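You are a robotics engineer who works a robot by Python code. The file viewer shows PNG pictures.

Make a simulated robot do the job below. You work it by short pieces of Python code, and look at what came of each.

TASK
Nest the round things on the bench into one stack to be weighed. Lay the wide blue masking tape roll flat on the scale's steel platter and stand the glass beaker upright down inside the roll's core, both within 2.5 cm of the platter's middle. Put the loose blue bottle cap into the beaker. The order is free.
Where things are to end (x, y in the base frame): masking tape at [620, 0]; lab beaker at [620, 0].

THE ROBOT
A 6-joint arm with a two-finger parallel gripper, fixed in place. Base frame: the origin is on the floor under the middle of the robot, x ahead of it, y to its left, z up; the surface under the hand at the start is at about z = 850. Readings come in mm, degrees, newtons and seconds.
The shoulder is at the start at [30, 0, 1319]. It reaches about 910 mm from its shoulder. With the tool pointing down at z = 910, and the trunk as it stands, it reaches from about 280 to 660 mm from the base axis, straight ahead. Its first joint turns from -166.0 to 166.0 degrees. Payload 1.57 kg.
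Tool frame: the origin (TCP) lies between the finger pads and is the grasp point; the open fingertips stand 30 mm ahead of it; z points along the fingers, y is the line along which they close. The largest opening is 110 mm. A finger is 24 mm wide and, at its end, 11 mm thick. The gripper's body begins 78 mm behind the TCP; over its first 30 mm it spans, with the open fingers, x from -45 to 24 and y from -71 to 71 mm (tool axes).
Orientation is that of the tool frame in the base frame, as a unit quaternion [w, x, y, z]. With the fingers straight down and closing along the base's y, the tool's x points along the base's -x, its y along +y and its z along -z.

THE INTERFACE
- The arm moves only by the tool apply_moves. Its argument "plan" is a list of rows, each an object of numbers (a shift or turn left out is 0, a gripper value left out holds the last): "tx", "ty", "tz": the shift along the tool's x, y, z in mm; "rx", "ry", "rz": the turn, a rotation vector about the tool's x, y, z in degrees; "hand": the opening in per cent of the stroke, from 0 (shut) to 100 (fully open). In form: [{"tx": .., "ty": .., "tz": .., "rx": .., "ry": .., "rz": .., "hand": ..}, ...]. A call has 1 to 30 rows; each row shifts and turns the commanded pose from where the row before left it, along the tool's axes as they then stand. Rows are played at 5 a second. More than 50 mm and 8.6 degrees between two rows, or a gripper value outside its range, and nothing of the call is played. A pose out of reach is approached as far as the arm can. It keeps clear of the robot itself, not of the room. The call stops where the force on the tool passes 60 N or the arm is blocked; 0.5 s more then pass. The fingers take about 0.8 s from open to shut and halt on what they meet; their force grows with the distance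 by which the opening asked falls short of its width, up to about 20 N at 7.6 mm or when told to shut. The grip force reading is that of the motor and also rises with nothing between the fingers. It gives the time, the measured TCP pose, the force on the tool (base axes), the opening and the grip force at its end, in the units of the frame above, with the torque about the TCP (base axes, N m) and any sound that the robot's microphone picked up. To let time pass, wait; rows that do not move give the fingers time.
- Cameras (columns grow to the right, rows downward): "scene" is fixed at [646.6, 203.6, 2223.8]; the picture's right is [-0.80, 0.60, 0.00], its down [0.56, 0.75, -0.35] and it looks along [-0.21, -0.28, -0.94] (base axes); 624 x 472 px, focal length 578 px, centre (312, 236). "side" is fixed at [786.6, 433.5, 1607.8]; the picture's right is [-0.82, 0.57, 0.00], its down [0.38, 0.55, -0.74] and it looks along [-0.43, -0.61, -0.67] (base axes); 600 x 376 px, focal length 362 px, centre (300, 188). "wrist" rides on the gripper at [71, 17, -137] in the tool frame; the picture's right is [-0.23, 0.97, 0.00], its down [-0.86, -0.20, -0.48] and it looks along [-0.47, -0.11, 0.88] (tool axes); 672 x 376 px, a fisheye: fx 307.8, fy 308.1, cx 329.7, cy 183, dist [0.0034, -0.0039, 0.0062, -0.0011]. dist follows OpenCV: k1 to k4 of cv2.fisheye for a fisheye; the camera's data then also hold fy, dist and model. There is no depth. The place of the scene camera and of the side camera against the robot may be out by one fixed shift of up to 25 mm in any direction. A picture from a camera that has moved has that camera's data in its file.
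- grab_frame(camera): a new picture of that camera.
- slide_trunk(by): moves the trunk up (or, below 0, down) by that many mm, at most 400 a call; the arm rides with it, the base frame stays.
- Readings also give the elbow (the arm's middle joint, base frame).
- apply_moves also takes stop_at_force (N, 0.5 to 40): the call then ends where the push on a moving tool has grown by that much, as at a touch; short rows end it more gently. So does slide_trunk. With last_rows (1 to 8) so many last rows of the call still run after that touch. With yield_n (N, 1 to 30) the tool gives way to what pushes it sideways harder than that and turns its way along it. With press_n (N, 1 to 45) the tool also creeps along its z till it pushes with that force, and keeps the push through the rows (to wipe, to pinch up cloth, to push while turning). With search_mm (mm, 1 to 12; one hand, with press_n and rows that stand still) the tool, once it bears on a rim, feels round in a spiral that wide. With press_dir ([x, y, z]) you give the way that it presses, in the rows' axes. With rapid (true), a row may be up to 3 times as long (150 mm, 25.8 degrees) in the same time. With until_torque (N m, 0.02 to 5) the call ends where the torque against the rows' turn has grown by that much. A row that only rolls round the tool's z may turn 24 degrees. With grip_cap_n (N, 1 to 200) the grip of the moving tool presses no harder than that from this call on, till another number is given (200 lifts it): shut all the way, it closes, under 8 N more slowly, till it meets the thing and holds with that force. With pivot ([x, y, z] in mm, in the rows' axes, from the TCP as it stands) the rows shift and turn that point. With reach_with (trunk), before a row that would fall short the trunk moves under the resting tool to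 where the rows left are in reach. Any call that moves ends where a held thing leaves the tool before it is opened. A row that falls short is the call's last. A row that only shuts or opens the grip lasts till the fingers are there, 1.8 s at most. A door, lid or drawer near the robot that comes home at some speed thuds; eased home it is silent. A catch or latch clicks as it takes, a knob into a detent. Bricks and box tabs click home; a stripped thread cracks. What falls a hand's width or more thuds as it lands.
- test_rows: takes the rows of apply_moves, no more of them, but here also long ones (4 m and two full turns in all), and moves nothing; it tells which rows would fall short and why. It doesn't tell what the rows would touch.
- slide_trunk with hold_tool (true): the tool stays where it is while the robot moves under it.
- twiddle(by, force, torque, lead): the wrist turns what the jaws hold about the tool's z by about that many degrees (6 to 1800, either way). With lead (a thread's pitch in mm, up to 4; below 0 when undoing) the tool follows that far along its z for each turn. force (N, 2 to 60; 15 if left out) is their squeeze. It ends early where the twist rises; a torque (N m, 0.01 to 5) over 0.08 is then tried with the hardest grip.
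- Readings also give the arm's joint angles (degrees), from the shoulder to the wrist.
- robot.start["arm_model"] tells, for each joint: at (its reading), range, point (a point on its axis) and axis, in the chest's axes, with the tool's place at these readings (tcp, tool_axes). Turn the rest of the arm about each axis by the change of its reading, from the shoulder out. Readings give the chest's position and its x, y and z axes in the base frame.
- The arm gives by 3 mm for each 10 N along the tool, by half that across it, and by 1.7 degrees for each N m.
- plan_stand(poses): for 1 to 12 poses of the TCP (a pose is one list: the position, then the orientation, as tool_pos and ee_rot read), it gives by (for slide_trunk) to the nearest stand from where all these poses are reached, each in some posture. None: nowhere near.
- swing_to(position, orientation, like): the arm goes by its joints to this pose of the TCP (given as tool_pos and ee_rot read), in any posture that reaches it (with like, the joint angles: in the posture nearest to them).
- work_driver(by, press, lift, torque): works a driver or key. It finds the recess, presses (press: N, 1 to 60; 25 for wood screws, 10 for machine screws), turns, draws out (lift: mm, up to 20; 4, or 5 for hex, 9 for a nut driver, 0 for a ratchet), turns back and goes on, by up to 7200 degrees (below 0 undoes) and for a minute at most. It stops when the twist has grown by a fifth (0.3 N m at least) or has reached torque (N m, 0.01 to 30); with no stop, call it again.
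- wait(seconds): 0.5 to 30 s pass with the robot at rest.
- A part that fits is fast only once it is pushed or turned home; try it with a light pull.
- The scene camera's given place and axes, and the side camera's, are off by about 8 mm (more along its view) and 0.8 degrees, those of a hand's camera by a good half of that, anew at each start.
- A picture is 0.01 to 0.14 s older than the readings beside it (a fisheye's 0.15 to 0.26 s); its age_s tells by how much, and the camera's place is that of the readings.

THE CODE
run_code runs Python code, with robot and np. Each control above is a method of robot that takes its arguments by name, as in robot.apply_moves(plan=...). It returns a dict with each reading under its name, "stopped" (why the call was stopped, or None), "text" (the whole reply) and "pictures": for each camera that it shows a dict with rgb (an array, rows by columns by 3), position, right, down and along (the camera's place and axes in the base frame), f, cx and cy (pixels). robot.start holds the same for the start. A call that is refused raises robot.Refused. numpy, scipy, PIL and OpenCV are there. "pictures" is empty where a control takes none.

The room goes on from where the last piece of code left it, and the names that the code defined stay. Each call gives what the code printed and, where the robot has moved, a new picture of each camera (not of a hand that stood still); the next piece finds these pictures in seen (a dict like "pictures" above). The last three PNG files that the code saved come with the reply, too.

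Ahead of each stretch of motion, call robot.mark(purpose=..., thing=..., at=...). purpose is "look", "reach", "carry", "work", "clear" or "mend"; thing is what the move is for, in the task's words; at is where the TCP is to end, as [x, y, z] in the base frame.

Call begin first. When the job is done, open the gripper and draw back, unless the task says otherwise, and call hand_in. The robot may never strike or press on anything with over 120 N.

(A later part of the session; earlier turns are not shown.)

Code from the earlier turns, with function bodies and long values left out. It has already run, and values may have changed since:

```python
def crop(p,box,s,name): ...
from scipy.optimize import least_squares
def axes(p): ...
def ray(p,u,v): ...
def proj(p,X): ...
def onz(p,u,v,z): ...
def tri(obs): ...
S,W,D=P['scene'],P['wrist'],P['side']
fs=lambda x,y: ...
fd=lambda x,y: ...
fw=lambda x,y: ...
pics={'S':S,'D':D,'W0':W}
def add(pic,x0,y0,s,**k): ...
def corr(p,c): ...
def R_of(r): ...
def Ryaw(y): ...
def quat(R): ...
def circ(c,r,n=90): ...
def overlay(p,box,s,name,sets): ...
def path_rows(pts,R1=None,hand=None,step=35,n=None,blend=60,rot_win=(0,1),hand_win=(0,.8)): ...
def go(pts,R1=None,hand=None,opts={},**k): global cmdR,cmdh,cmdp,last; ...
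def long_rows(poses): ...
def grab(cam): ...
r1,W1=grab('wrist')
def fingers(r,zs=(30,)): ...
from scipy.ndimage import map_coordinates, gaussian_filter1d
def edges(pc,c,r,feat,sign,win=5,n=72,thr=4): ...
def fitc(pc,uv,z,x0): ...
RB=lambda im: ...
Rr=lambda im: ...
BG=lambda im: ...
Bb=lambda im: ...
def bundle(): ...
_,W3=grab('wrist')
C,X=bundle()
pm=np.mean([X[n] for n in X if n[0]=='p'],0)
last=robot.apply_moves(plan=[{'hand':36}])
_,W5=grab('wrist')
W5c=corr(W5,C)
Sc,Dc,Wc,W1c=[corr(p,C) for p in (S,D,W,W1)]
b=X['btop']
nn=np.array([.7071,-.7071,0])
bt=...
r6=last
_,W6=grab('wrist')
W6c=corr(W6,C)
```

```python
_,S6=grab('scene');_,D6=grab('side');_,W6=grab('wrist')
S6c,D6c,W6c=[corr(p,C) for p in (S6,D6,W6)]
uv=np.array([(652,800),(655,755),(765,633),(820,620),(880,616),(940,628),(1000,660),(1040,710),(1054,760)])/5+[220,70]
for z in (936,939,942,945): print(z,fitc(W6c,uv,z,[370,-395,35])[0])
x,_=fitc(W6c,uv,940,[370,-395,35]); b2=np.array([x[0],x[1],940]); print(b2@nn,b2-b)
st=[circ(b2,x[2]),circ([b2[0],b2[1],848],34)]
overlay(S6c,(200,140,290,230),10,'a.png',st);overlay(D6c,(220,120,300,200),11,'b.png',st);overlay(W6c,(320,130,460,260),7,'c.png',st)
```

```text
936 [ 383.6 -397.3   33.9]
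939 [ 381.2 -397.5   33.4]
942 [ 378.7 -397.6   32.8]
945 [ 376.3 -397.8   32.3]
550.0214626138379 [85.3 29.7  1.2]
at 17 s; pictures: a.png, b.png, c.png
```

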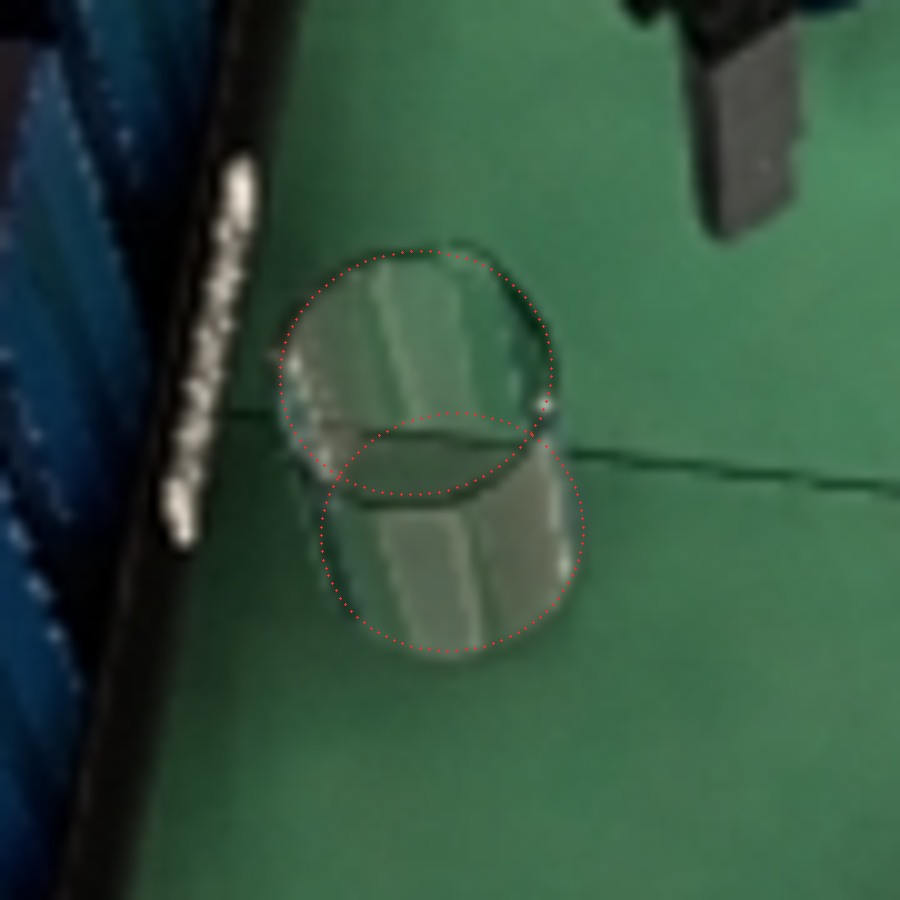

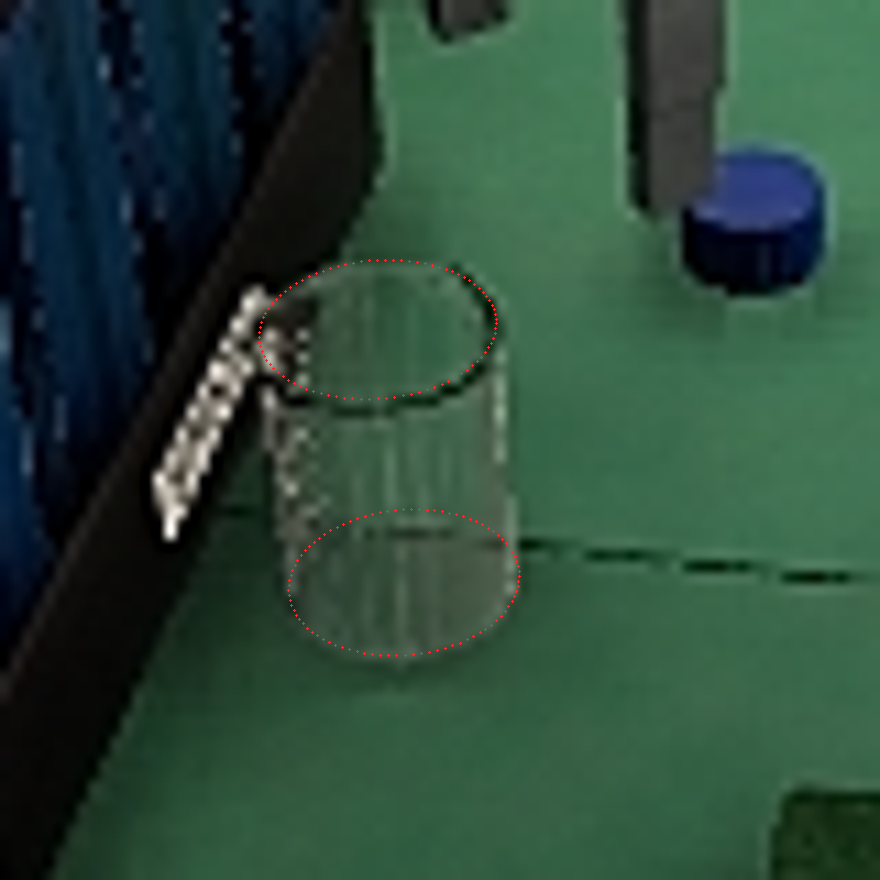

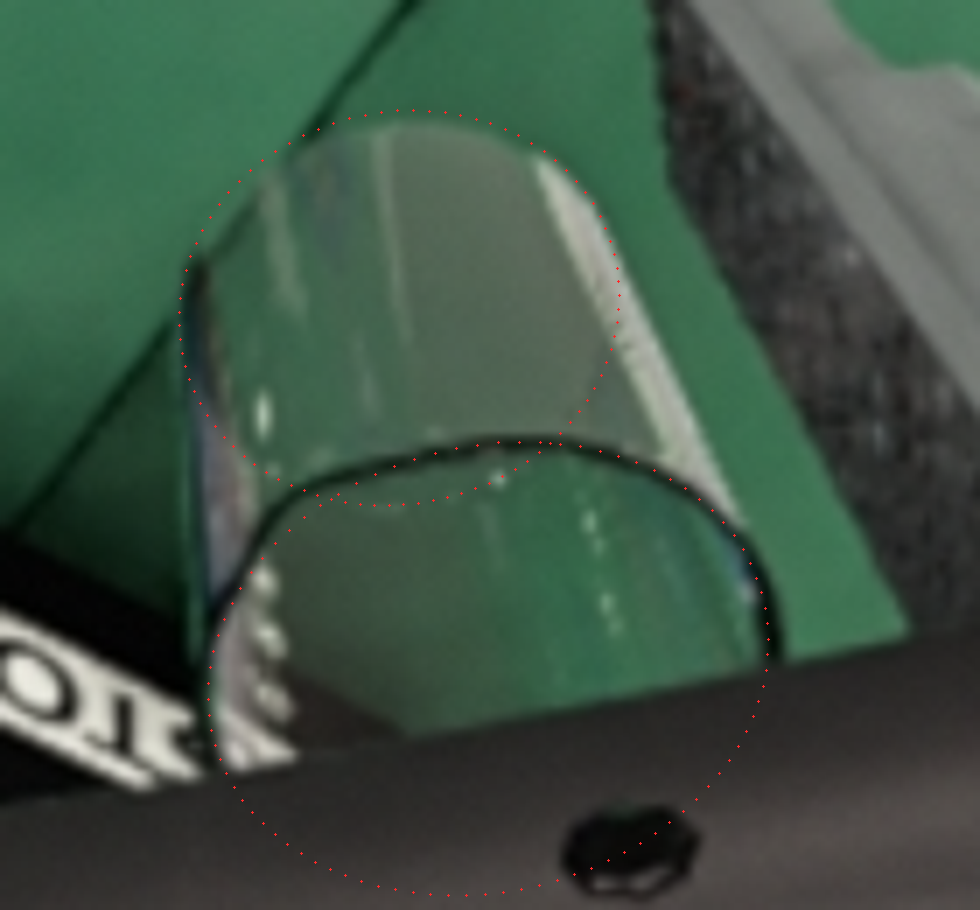

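```python
b2=np.array([382.5,-397.4,938])
for q in [onz(W6c,320+287/7,130+502/7,938),onz(S6c,200+478/10,140+250/10,938)+[1.5,1.5,0]]:
    d=q-b2;print('spout',d,np.degrees(np.arctan2(d[1],d[0]))%360,np.linalg.norm(d))
def tbox(r,x0,x1,y0,y1,zs):
    o=[]
    for z in zs:
        cs=np.array([[x0,y0,z],[x1,y0,z],[x1,y1,z],[x0,y1,z],[x0,y0,z]])
        for a,b_ in zip(cs,cs[1:]): o+=list(np.linspace(a,b_,25))
    return np.array(r['tool_pos'])+R_of(r).apply(o)
def br(p):
    q=dict(p);q['rgb']=(255*(p['rgb']/255.)**.55).astype(np.uint8);return q
overlay(br(S6c),(210,45,310,175),8,'a.png',[tbox(r6,-45,24,-71,71,[-78,-108])])
overlay(br(D6c),(230,25,310,135),9,'b.png',[tbox(r6,-45,24,-71,71,[-78,-108])])
overlay(br(Sc),(300,0,400,80),10,'c.png',[tbox(robot.start,-45,24,-71,71,[-78,-108])])
```

```text
spout [-31.4 -19.3   0. ] 211.61904474240933 36.868695483333944
spout [-32.9 -17.4   0. ] 207.93735966126113 37.23107153563446
at 17 s; pictures: a.png, b.png, c.png
```

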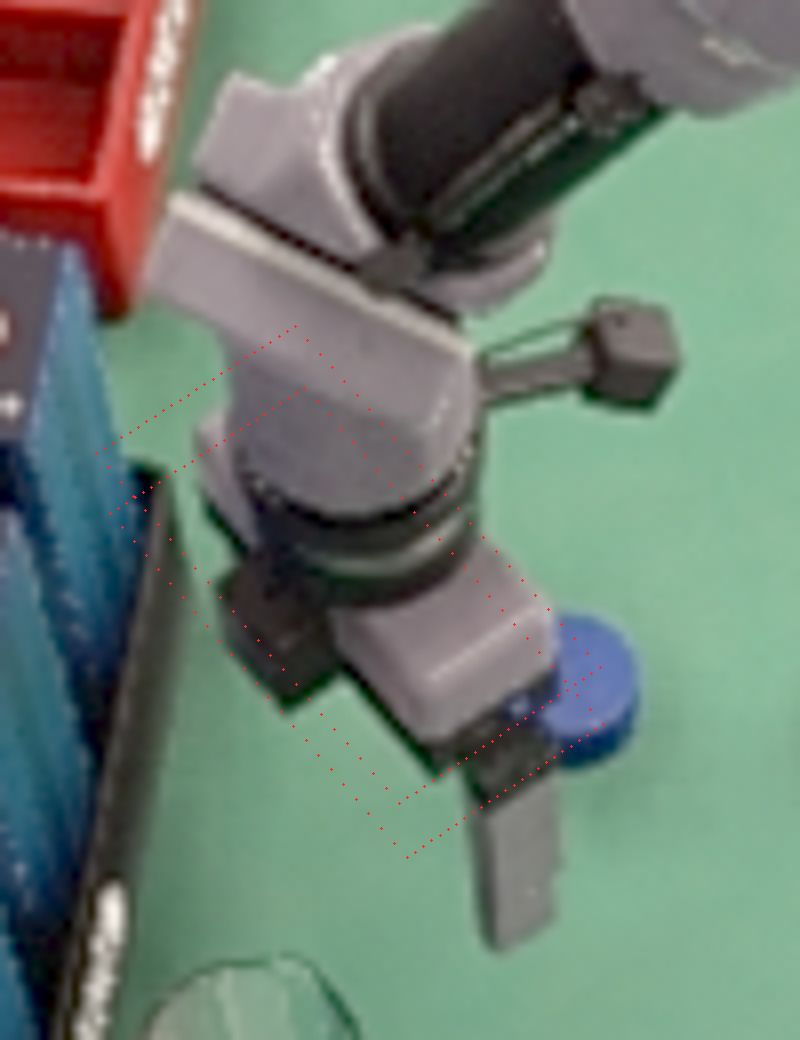

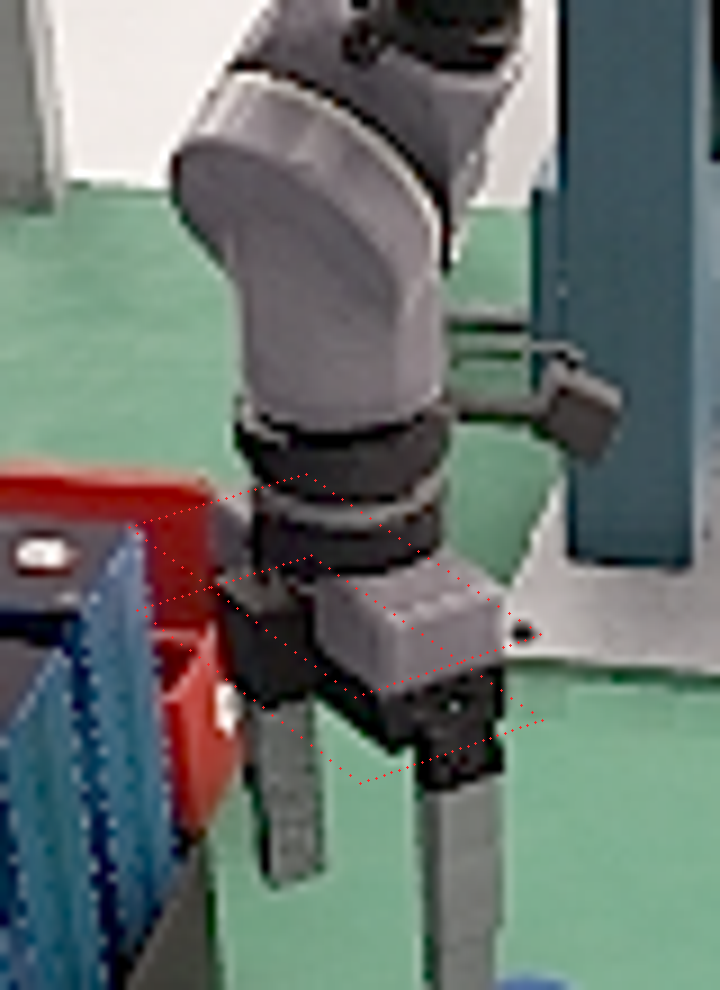

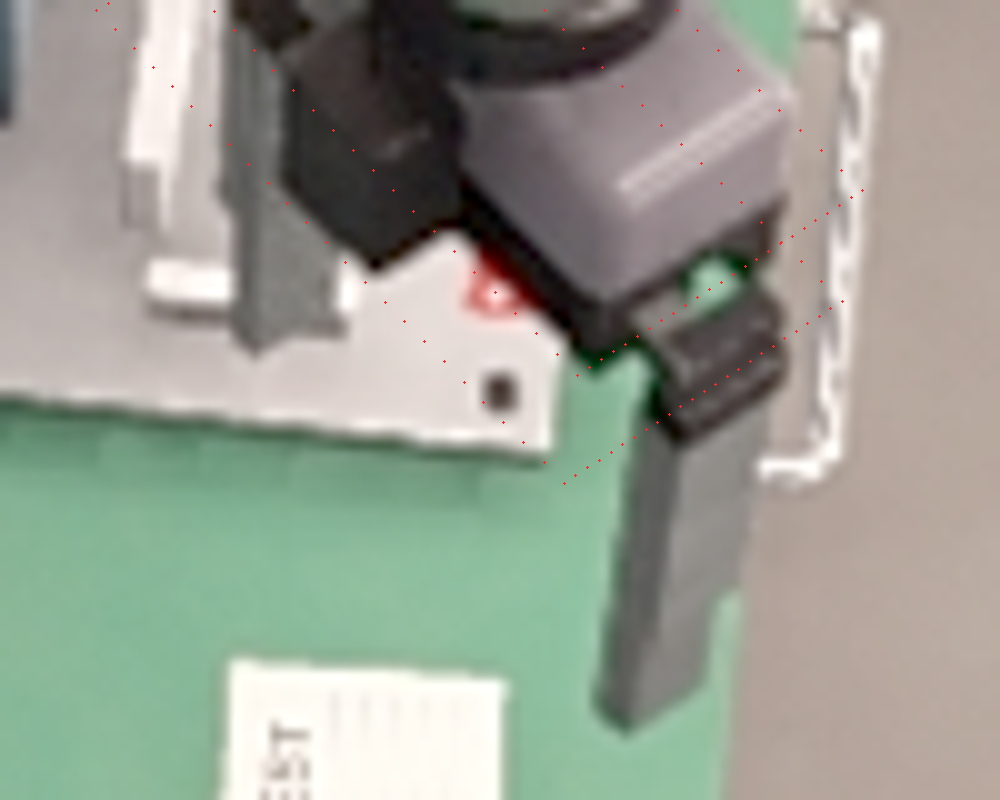

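```python
robot.mark(purpose="reach",thing="lab beaker",at=[382,-397,925])
go([[382,-397,985]],R1=Ryaw(-22),hand=90,step=30,rot_win=(0,.8))
r7=last; _,W7=grab('wrist'); W7c=corr(W7,C)
def ridge(pc,c,r,win=6,n=90,thr=6):
    im=pc['rgb'].astype(float)[...,1]; uv=proj(pc,circ(c,r,n)); t=np.roll(uv,-1,0)-np.roll(uv,1,0)
    nr=np.c_[t[:,1],-t[:,0]]; nr/=np.linalg.norm(nr,axis=1)[:,None]
    s=np.arange(-win,win+.01,.1);out=[]
    for a,b_ in zip(uv,nr):
        q=a+s[:,None]*b_; v=map_coordinates(im,[q[:,1]-.5,q[:,0]-.5],order=1,mode='nearest')
        g=gaussian_filter1d(v,9,order=2,mode='nearest')*100;i=g.argmax()
        if g[i]>thr and 3<i<len(s)-4: out.append(q[i])
    return np.array(out)
e7=ridge(W7c,b2,34)
for z in (934,936,938,940,942):
    x,ok=fitc(W7c,e7,z,[382,-397,34]);print(z,x,ok.sum())
x,ok=fitc(W7c,e7,938,[382,-397,34])
overlay(W7c,(220,70,440,270),5,'a.png',[circ([x[0],x[1],938],x[2]),circ([x[0],x[1],848],34)])
```

```text
6 rows; aim [ 382. -397.  985.]
time: 19.0
tool_pos: [383.1, -396.5, 983.5]
ee_rot: [-0.003, 0.19, 0.982, 0.0]
force: [0.2, -0.7, 1.2]
ft_torque: [-0.04, -0.01, 0.04]
grip_width: 97.5
gripper_force: 0.1
joint angles: [48.2, 59.7, 0.0, 83.9, -11.3, 42.5, -37.0]
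elbow: [242.4, -236.3, 1458.2]
joints allow a turn about the tool's z of: [210.0, -130.0]
trunk travel left (down, up): [-312.0, 278.0]
chest position: [-0.1, 0.2, 1319.7]
chest axes: [[1.0, 0.0, 0.0], [0.0, 1.0, -0.0001], [0.0, 0.0001, 1.0]]
934 [ 386.9 -398.    35.9] 53
936 [ 386.3 -397.5   35.6] 54
938 [ 385.6 -397.    35.2] 54
940 [ 385.  -396.5   34.8] 55
942 [ 384.3 -396.    34.4] 56
at 19 s; pictures: scene, wrist, side, a.png
```

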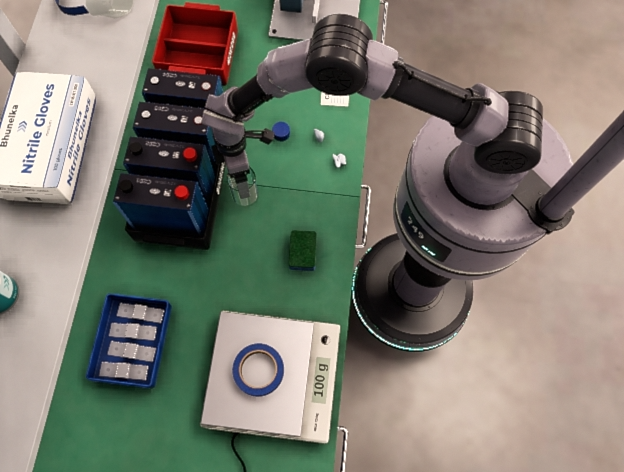

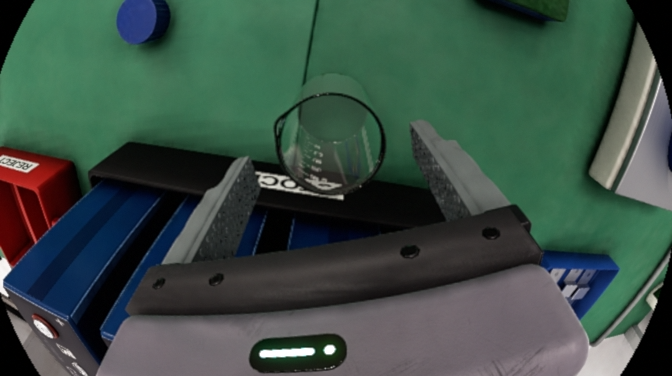

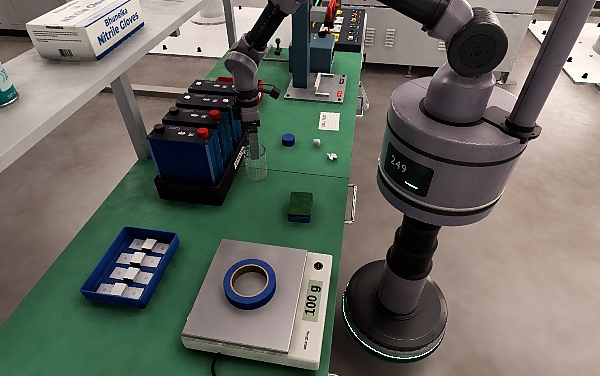

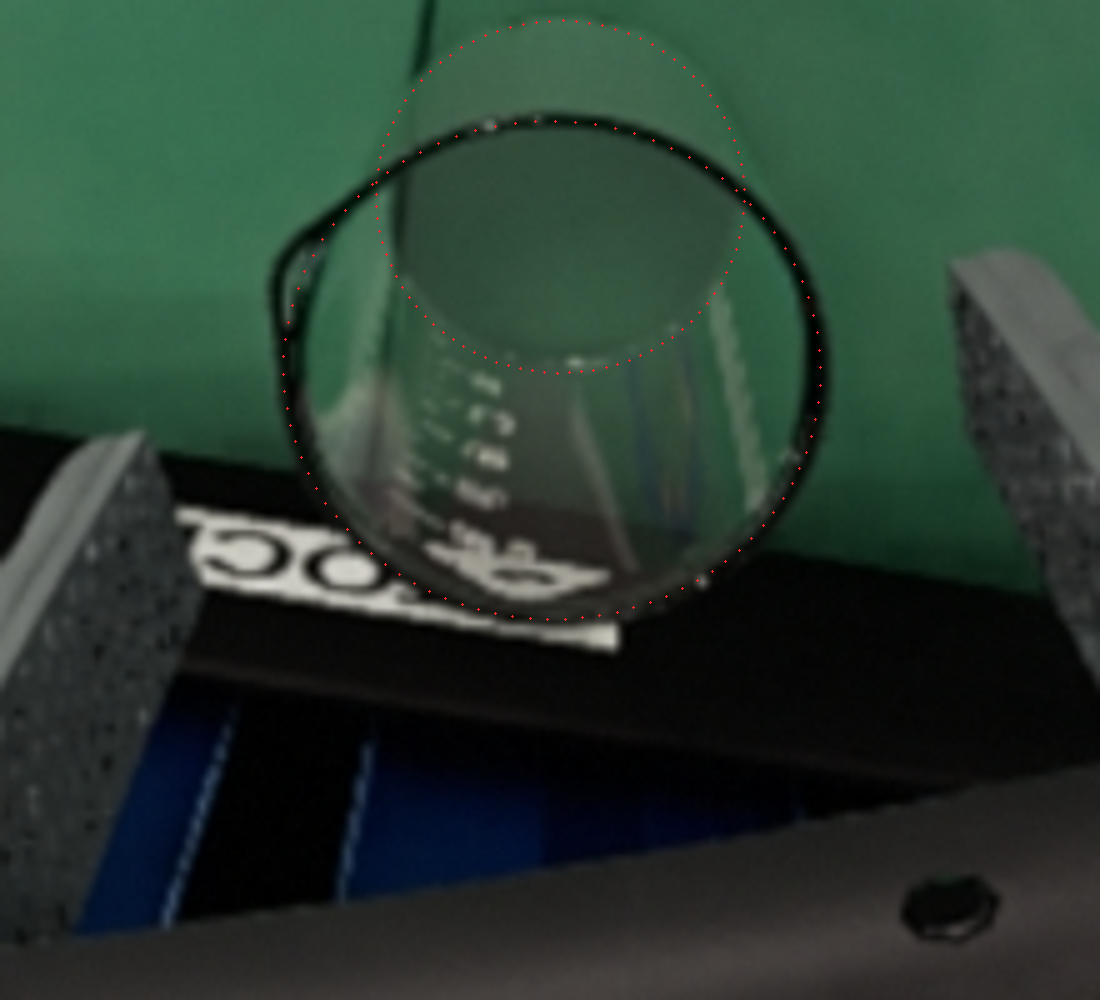

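```python
robot.mark(purpose="reach",thing="lab beaker",at=[385,-397,923])
go([[384.3,-396.8,923]],step=24)
r8=last; _,W8=grab('wrist'); W8c=corr(W8,C)
e8=ridge(W8c,[385,-396.7,940],34.8,win=8)
for z in (936,938,940,942):
    x,ok=fitc(W8c,e8,z,[385,-397,34]);print(z,x,ok.sum())
x,ok=fitc(W8c,e8,940,[385,-397,34])
overlay(W8c,(220,100,440,300),5,'a.png',[circ([x[0],x[1],940],x[2]),circ([x[0],x[1],848],34)])
if not last['stopped'] and np.hypot(*(x[:2]-np.array(last['tool_pos'][:2])))<3.5 and ok.sum()>25:
    last=robot.apply_moves(plan=[{'hand':0}],grip_cap_n=15); cmdh=0; print(last['text'])
```

```text
4 rows; aim [ 384.3 -396.8  923. ]
time: 20.1
tool_pos: [385.4, -397.1, 921.1]
ee_rot: [-0.002, 0.19, 0.982, 0.0]
force: [-1.0, -0.4, 0.2]
ft_torque: [-0.02, 0.02, -0.01]
grip_width: 97.5
gripper_force: 0.0
joint angles: [48.1, 68.3, 0.0, 79.0, -10.0, 38.3, -35.8]
elbow: [253.5, -247.7, 1412.0]
joints allow a turn about the tool's z of: [210.0, -130.0]
trunk travel left (down, up): [-312.0, 278.0]
chest position: [-0.0, 0.1, 1319.7]
chest axes: [[1.0, 0.0, -0.0001], [0.0, 1.0, 0.0], [0.0001, 0.0, 1.0]]
936 [ 382.8 -397.2   35.1] 40
938 [ 381.9 -396.4   34.5] 40
940 [ 380.9 -395.7   34. ] 40
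942 [ 380.  -395.    33.4] 41
at 20 s; pictures: scene, wrist, side, a.png
```

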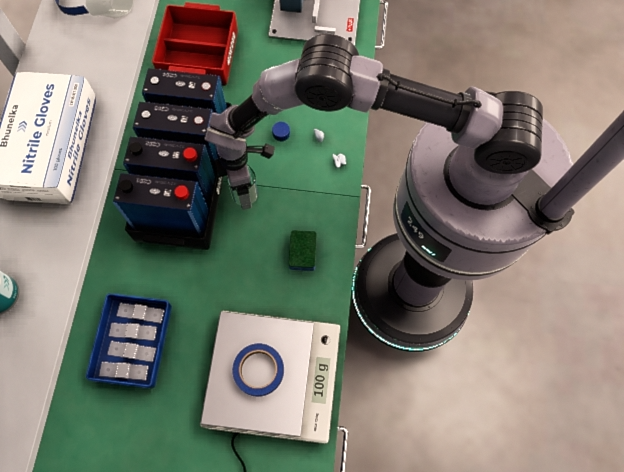

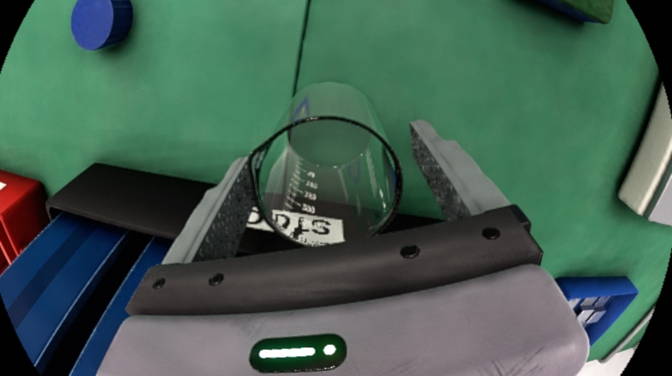

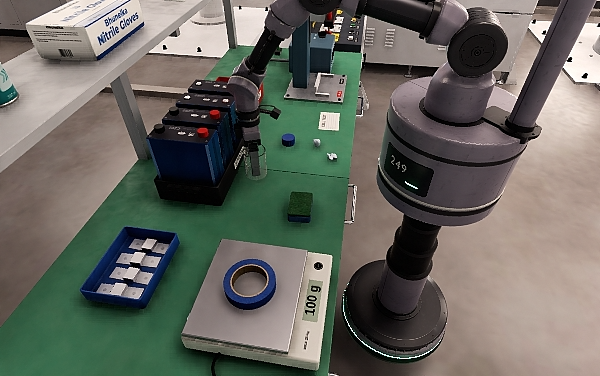

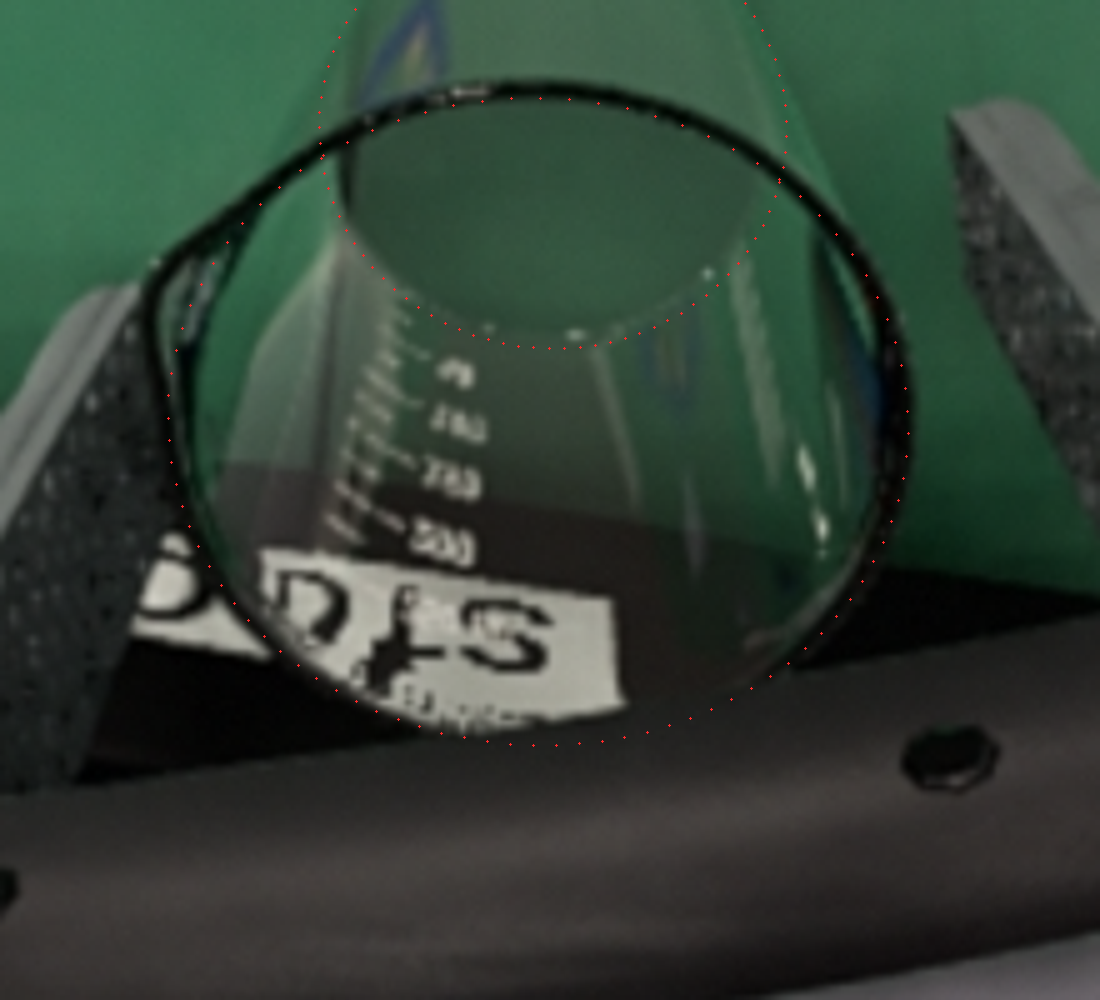

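```python
last=robot.apply_moves(plan=[{'hand':0}],grip_cap_n=15); cmdh=0; print(last['text'])
r9=last; _,W9=grab('wrist'); W9c=corr(W9,C)
crop(br(W9),(220,60,440,270),5,'a.png');crop(br(W8),(220,60,440,270),5,'b.png')
```

```text
time: 21.7
tool_pos: [385.7, -397.1, 922.0]
ee_rot: [-0.002, 0.19, 0.982, 0.0]
force: [-0.7, 0.8, -0.5]
mean force: [0.12, 0.05, 0.06]
ft_torque: [-0.02, -0.04, 0.01]
grip_width: 69.4
gripper_force: 14.3
joint angles: [48.1, 68.2, 0.0, 79.1, -10.1, 38.2, -35.7]
elbow: [254.0, -246.5, 1412.4]
joints allow a turn about the tool's z of: [210.0, -130.0]
trunk travel left (down, up): [-312.0, 278.0]
chest position: [-0.1, 0.1, 1319.7]
chest axes: [[1.0, 0.0, 0.0], [0.0, 1.0, 0.0], [0.0, 0.0, 1.0]]
at 22 s; pictures: scene, wrist, side, a.png, b.png
```

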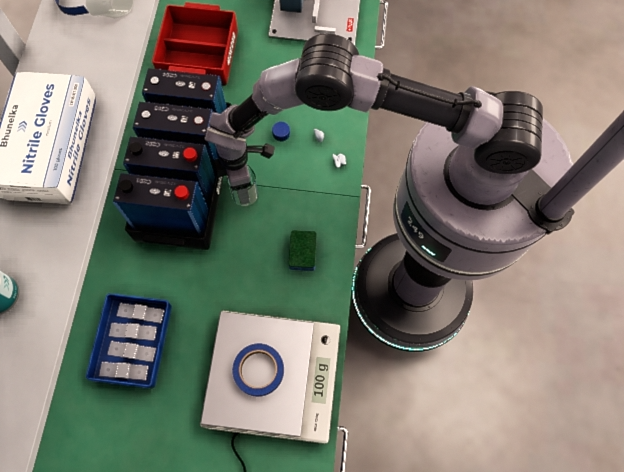

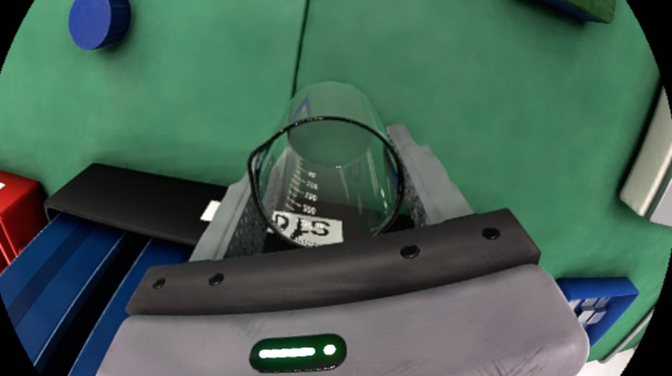

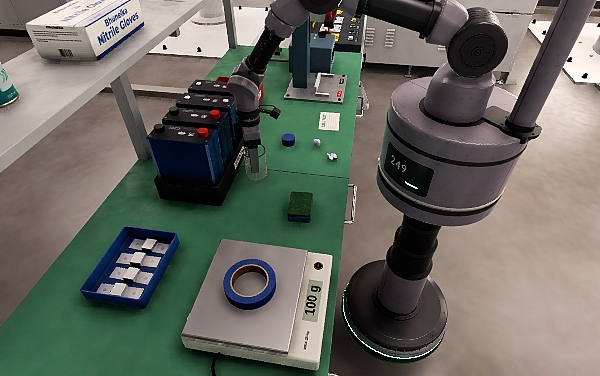

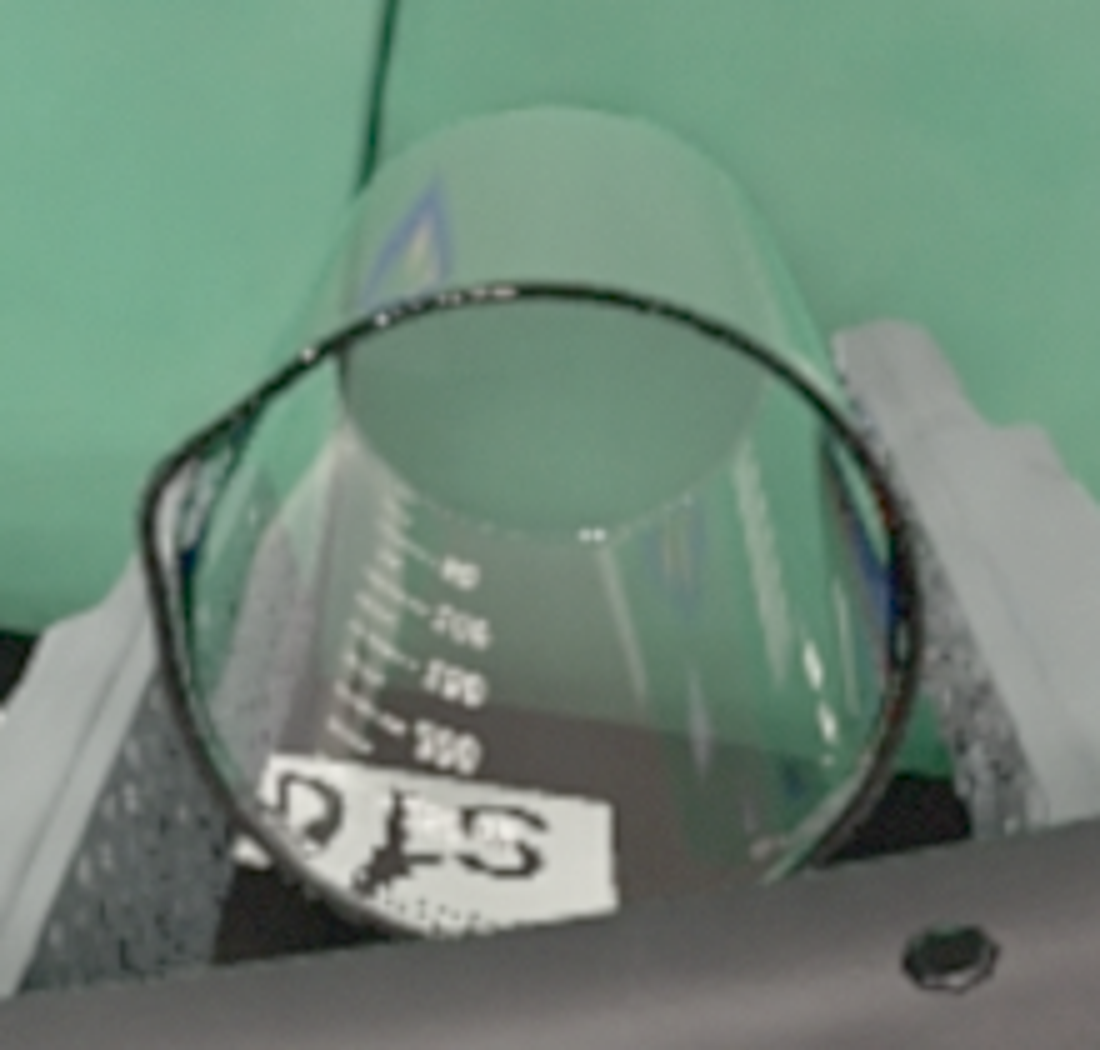

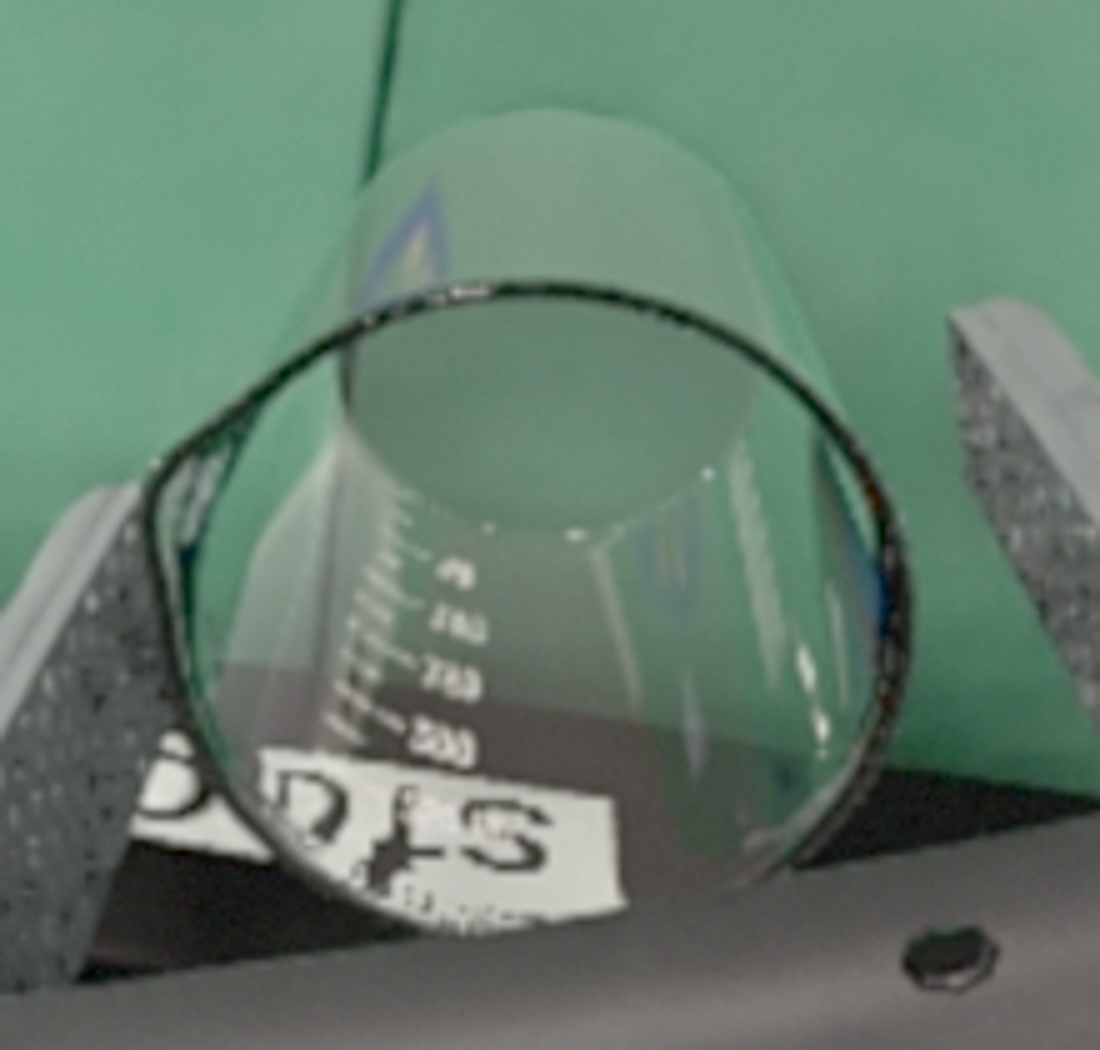

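```python
rim=np.array([(310,355),(382,319),(450,297),(540,289),(655,306),(750,352),(822,410),(880,490),(906,570),(906,660),(884,750),(840,825),(178,690),(210,765),(262,836),(330,895)])/5+[220,60]
bot=np.array([(380,172),(430,135),(490,112),(550,104),(610,112),(680,138),(730,175)])/5+[220,60]
def intool(r,q): return R_of(r).inv().apply(np.array(q)-r['tool_pos'])
for z in (934,936,938,940):
    x,ok=fitc(W9c,rim,z,[385,-397,34]);print(z,x,ok.sum(),intool(r9,[x[0],x[1],z]))
for z in (846,850):
    Q=np.array([onz(W9c,u,v,z) for u,v in bot]); s=least_squares(lambda x:np.hypot(*(Q[:,:2]-x).T)-34.5,[385,-397]); print(z,s.x,s.fun,intool(r9,[*s.x,z]))
robot.mark(purpose="carry",thing="lab beaker",at=[621,0,985])
go([[380,-390,1050],[621.5,-.5,1050],[621.5,-.5,1021]],step=40,blend=70)
r10=last; _,W10=grab('wrist'); W10c=corr(W10,C)
overlay(br(W10c),(220,20,450,270),4,'a.png',[circ([620.2,-.2,935],41.4),circ([620.2,-.2,935],38),circ([620.2,-.2,935],56.3)])
```

```text
934 [ 383.7 -399.1   36.3] 16 [  1.1  -2.6 -12. ]
936 [ 382.8 -398.4   35.8] 16 [  2.2  -2.3 -14. ]
938 [ 381.9 -397.7   35.2] 16 [  3.4  -1.9 -16. ]
940 [ 381.  -396.9   34.6] 16 [  4.5  -1.6 -18. ]
846 [ 381.4 -397.2] [ 0.3  0.1 -0.2 -0.2 -0.3  0.   0.4] [ 3.7 -1.7 76. ]
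850 [ 380.9 -396.8] [ 0.2  0.1 -0.1 -0.1 -0.3  0.   0.3] [ 4.2 -1.5 72. ]
22 rows; aim [ 621.5   -0.5 1021. ]
time: 26.5
tool_pos: [623.4, 0.1, 1021.1]
ee_rot: [0.0, 0.192, 0.981, 0.001]
force: [0.6, -0.6, -0.9]
ft_torque: [-0.01, 0.01, 0.02]
grip_width: 69.3
gripper_force: 13.4
joint angles: [0.0, 64.0, 0.0, 65.3, -15.8, 59.3, 6.1]
elbow: [353.3, 2.2, 1437.0]
joints allow a turn about the tool's z of: [160.0, -170.0]
trunk travel left (down, up): [-312.0, 278.0]
chest position: [0.1, 0.2, 1319.7]
chest axes: [[1.0, 0.0, -0.0001], [0.0, 1.0, -0.0001], [0.0001, 0.0001, 1.0]]
at 27 s; pictures: scene, wrist, side, a.png
```

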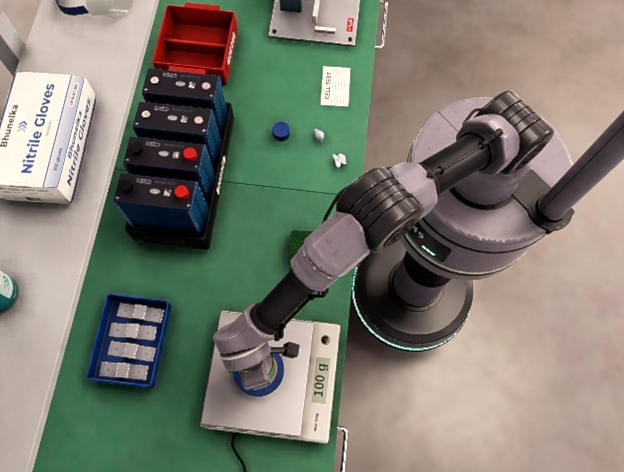

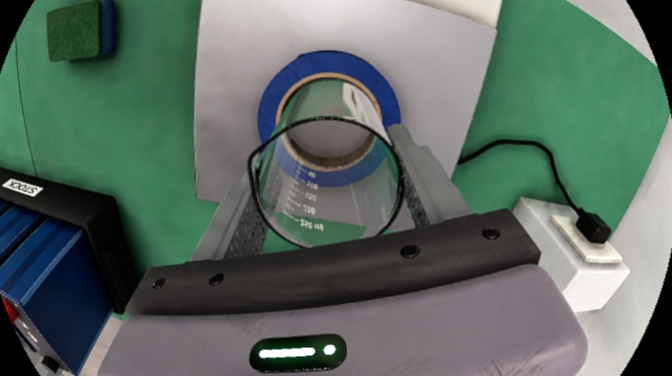

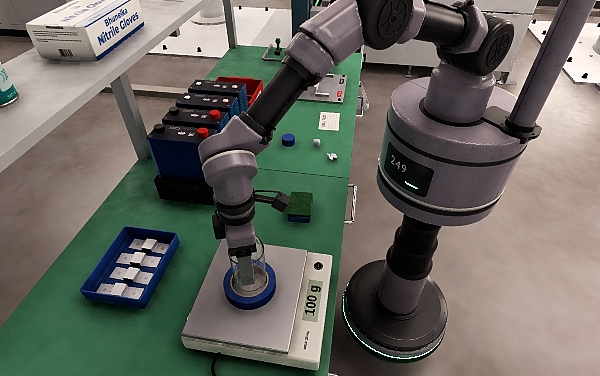

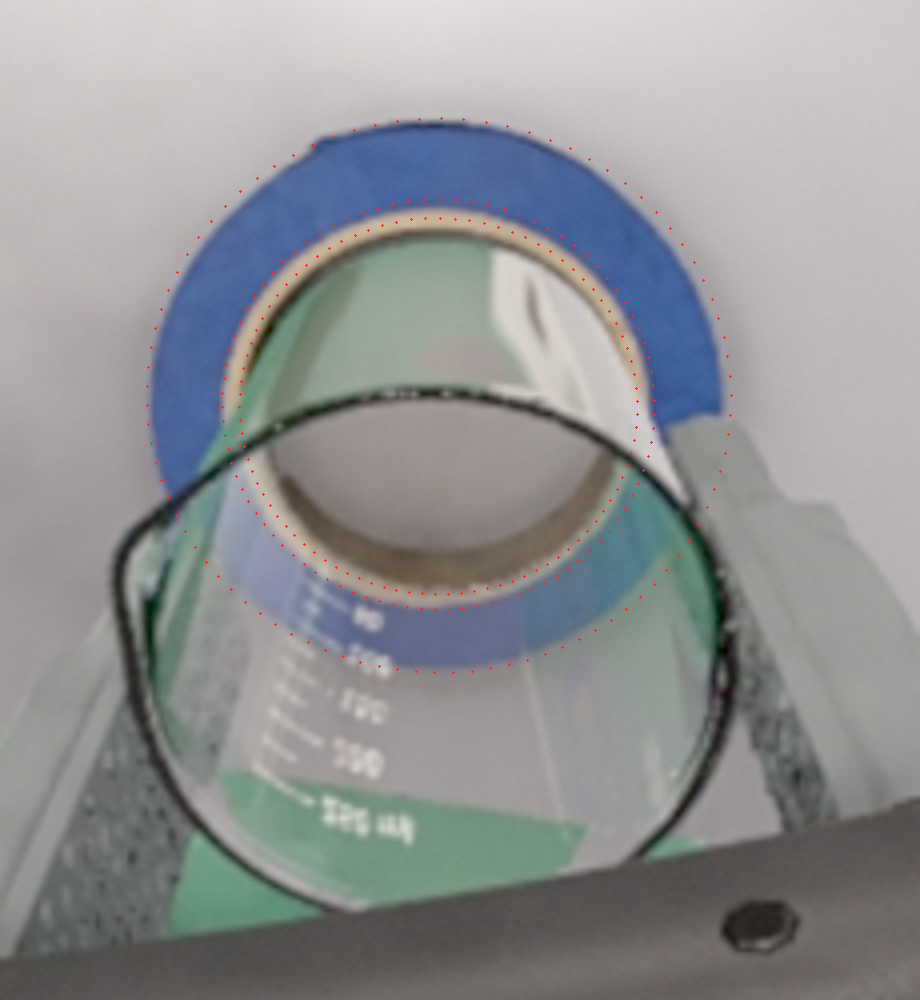

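```python
for z in (927,929,931,933,935):
  for nm,r,f,sg in [('core out',41,RB,-1),('out',56,BG,-1)]:
    e=edges(W10c,[621.5,-1,931],r,f,sg);x,ok=fitc(W10c,e,z,[620,0,r]);print(z,nm,x,ok.sum())
for q in ([3.7,-1.7,76],[4.2,-1.5,72],[4.2,-1.7,-17]): print(np.array(r10['tool_pos'])+R_of(r10).apply(q))
bb=np.array(r10['tool_pos'])+R_of(r10).apply([3.9,-1.6,74])
overlay(W10c,(250,40,410,200),7,'a.png',[circ(bb,34.5)])
crop(br(seen['side']),(210,220,290,315),10,'b.png')
```

```text
927 core out [622.3  -2.6  41.6] 61
927 out [622.1  -2.4  57. ] 58
929 core out [621.8  -2.2  41.2] 61
929 out [621.6  -2.   56.5] 58
931 core out [621.3  -1.8  40.9] 62
931 out [621.1  -1.6  56. ] 58
933 core out [620.7  -1.3  40.5] 62
933 out [620.6  -1.2  55.5] 58
935 core out [620.2  -0.9  40.1] 62
935 out [620.1  -0.8  55. ] 58
[619.4   0.1 945.1]
[619.    0.4 949.1]
[ 618.9    0.1 1038.1]
at 27 s; pictures: a.png, b.png
```

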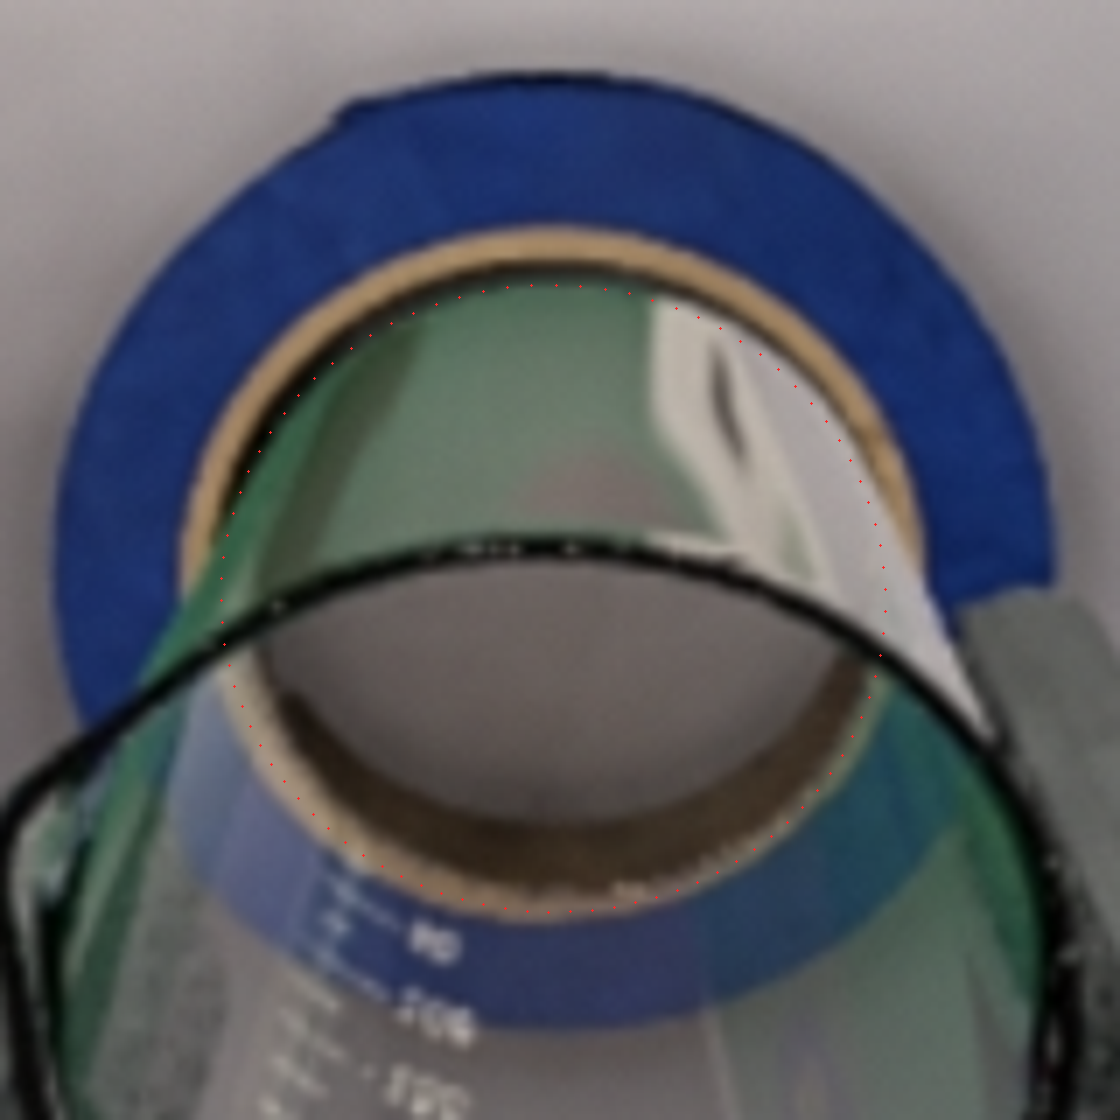

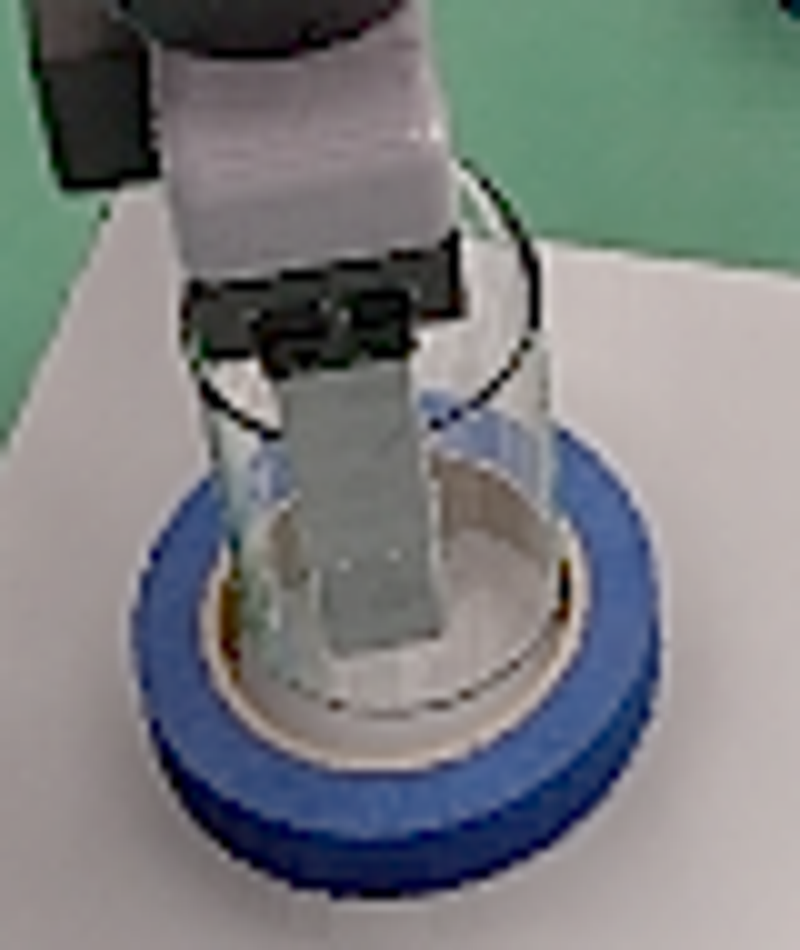

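```python
robot.mark(purpose="carry",thing="lab beaker",at=[625,-2,985])
go([[623.4,-2.2,1014],[623.4,-2.2,980]],n=12,blend=3,opts=dict(stop_at_force=3))
r11=last; _,W11=grab('wrist'); crop(W11,(240,30,420,210),6,'a.png'); crop(br(grab('side')[1]),(210,225,290,320),10,'b.png')
```

```text
12 rows; aim [623.4  -2.2 980. ]
time: 29.3
tool_pos: [623.8, -2.1, 984.9]
ee_rot: [0.0, 0.192, 0.981, 0.0]
force: [0.9, 0.3, 0.3]
ft_torque: [0.03, -0.01, 0.0]
grip_width: 69.3
gripper_force: 13.3
joint angles: [0.3, 68.5, 0.0, 63.2, -15.0, 56.5, 6.7]
elbow: [361.9, -0.2, 1411.0]
joints allow a turn about the tool's z of: [160.0, -180.0]
trunk travel left (down, up): [-312.0, 278.0]
chest position: [-0.3, 0.1, 1319.7]
chest axes: [[1.0, 0.0, 0.0001], [0.0, 1.0, 0.0], [-0.0001, 0.0, 1.0]]
stopped in row 11: the force on the tool changed by as much as was asked; the commanded pose now lies on the row's line, as far along as the tool got
at 29 s; pictures: scene, wrist, side, a.png, b.png
```

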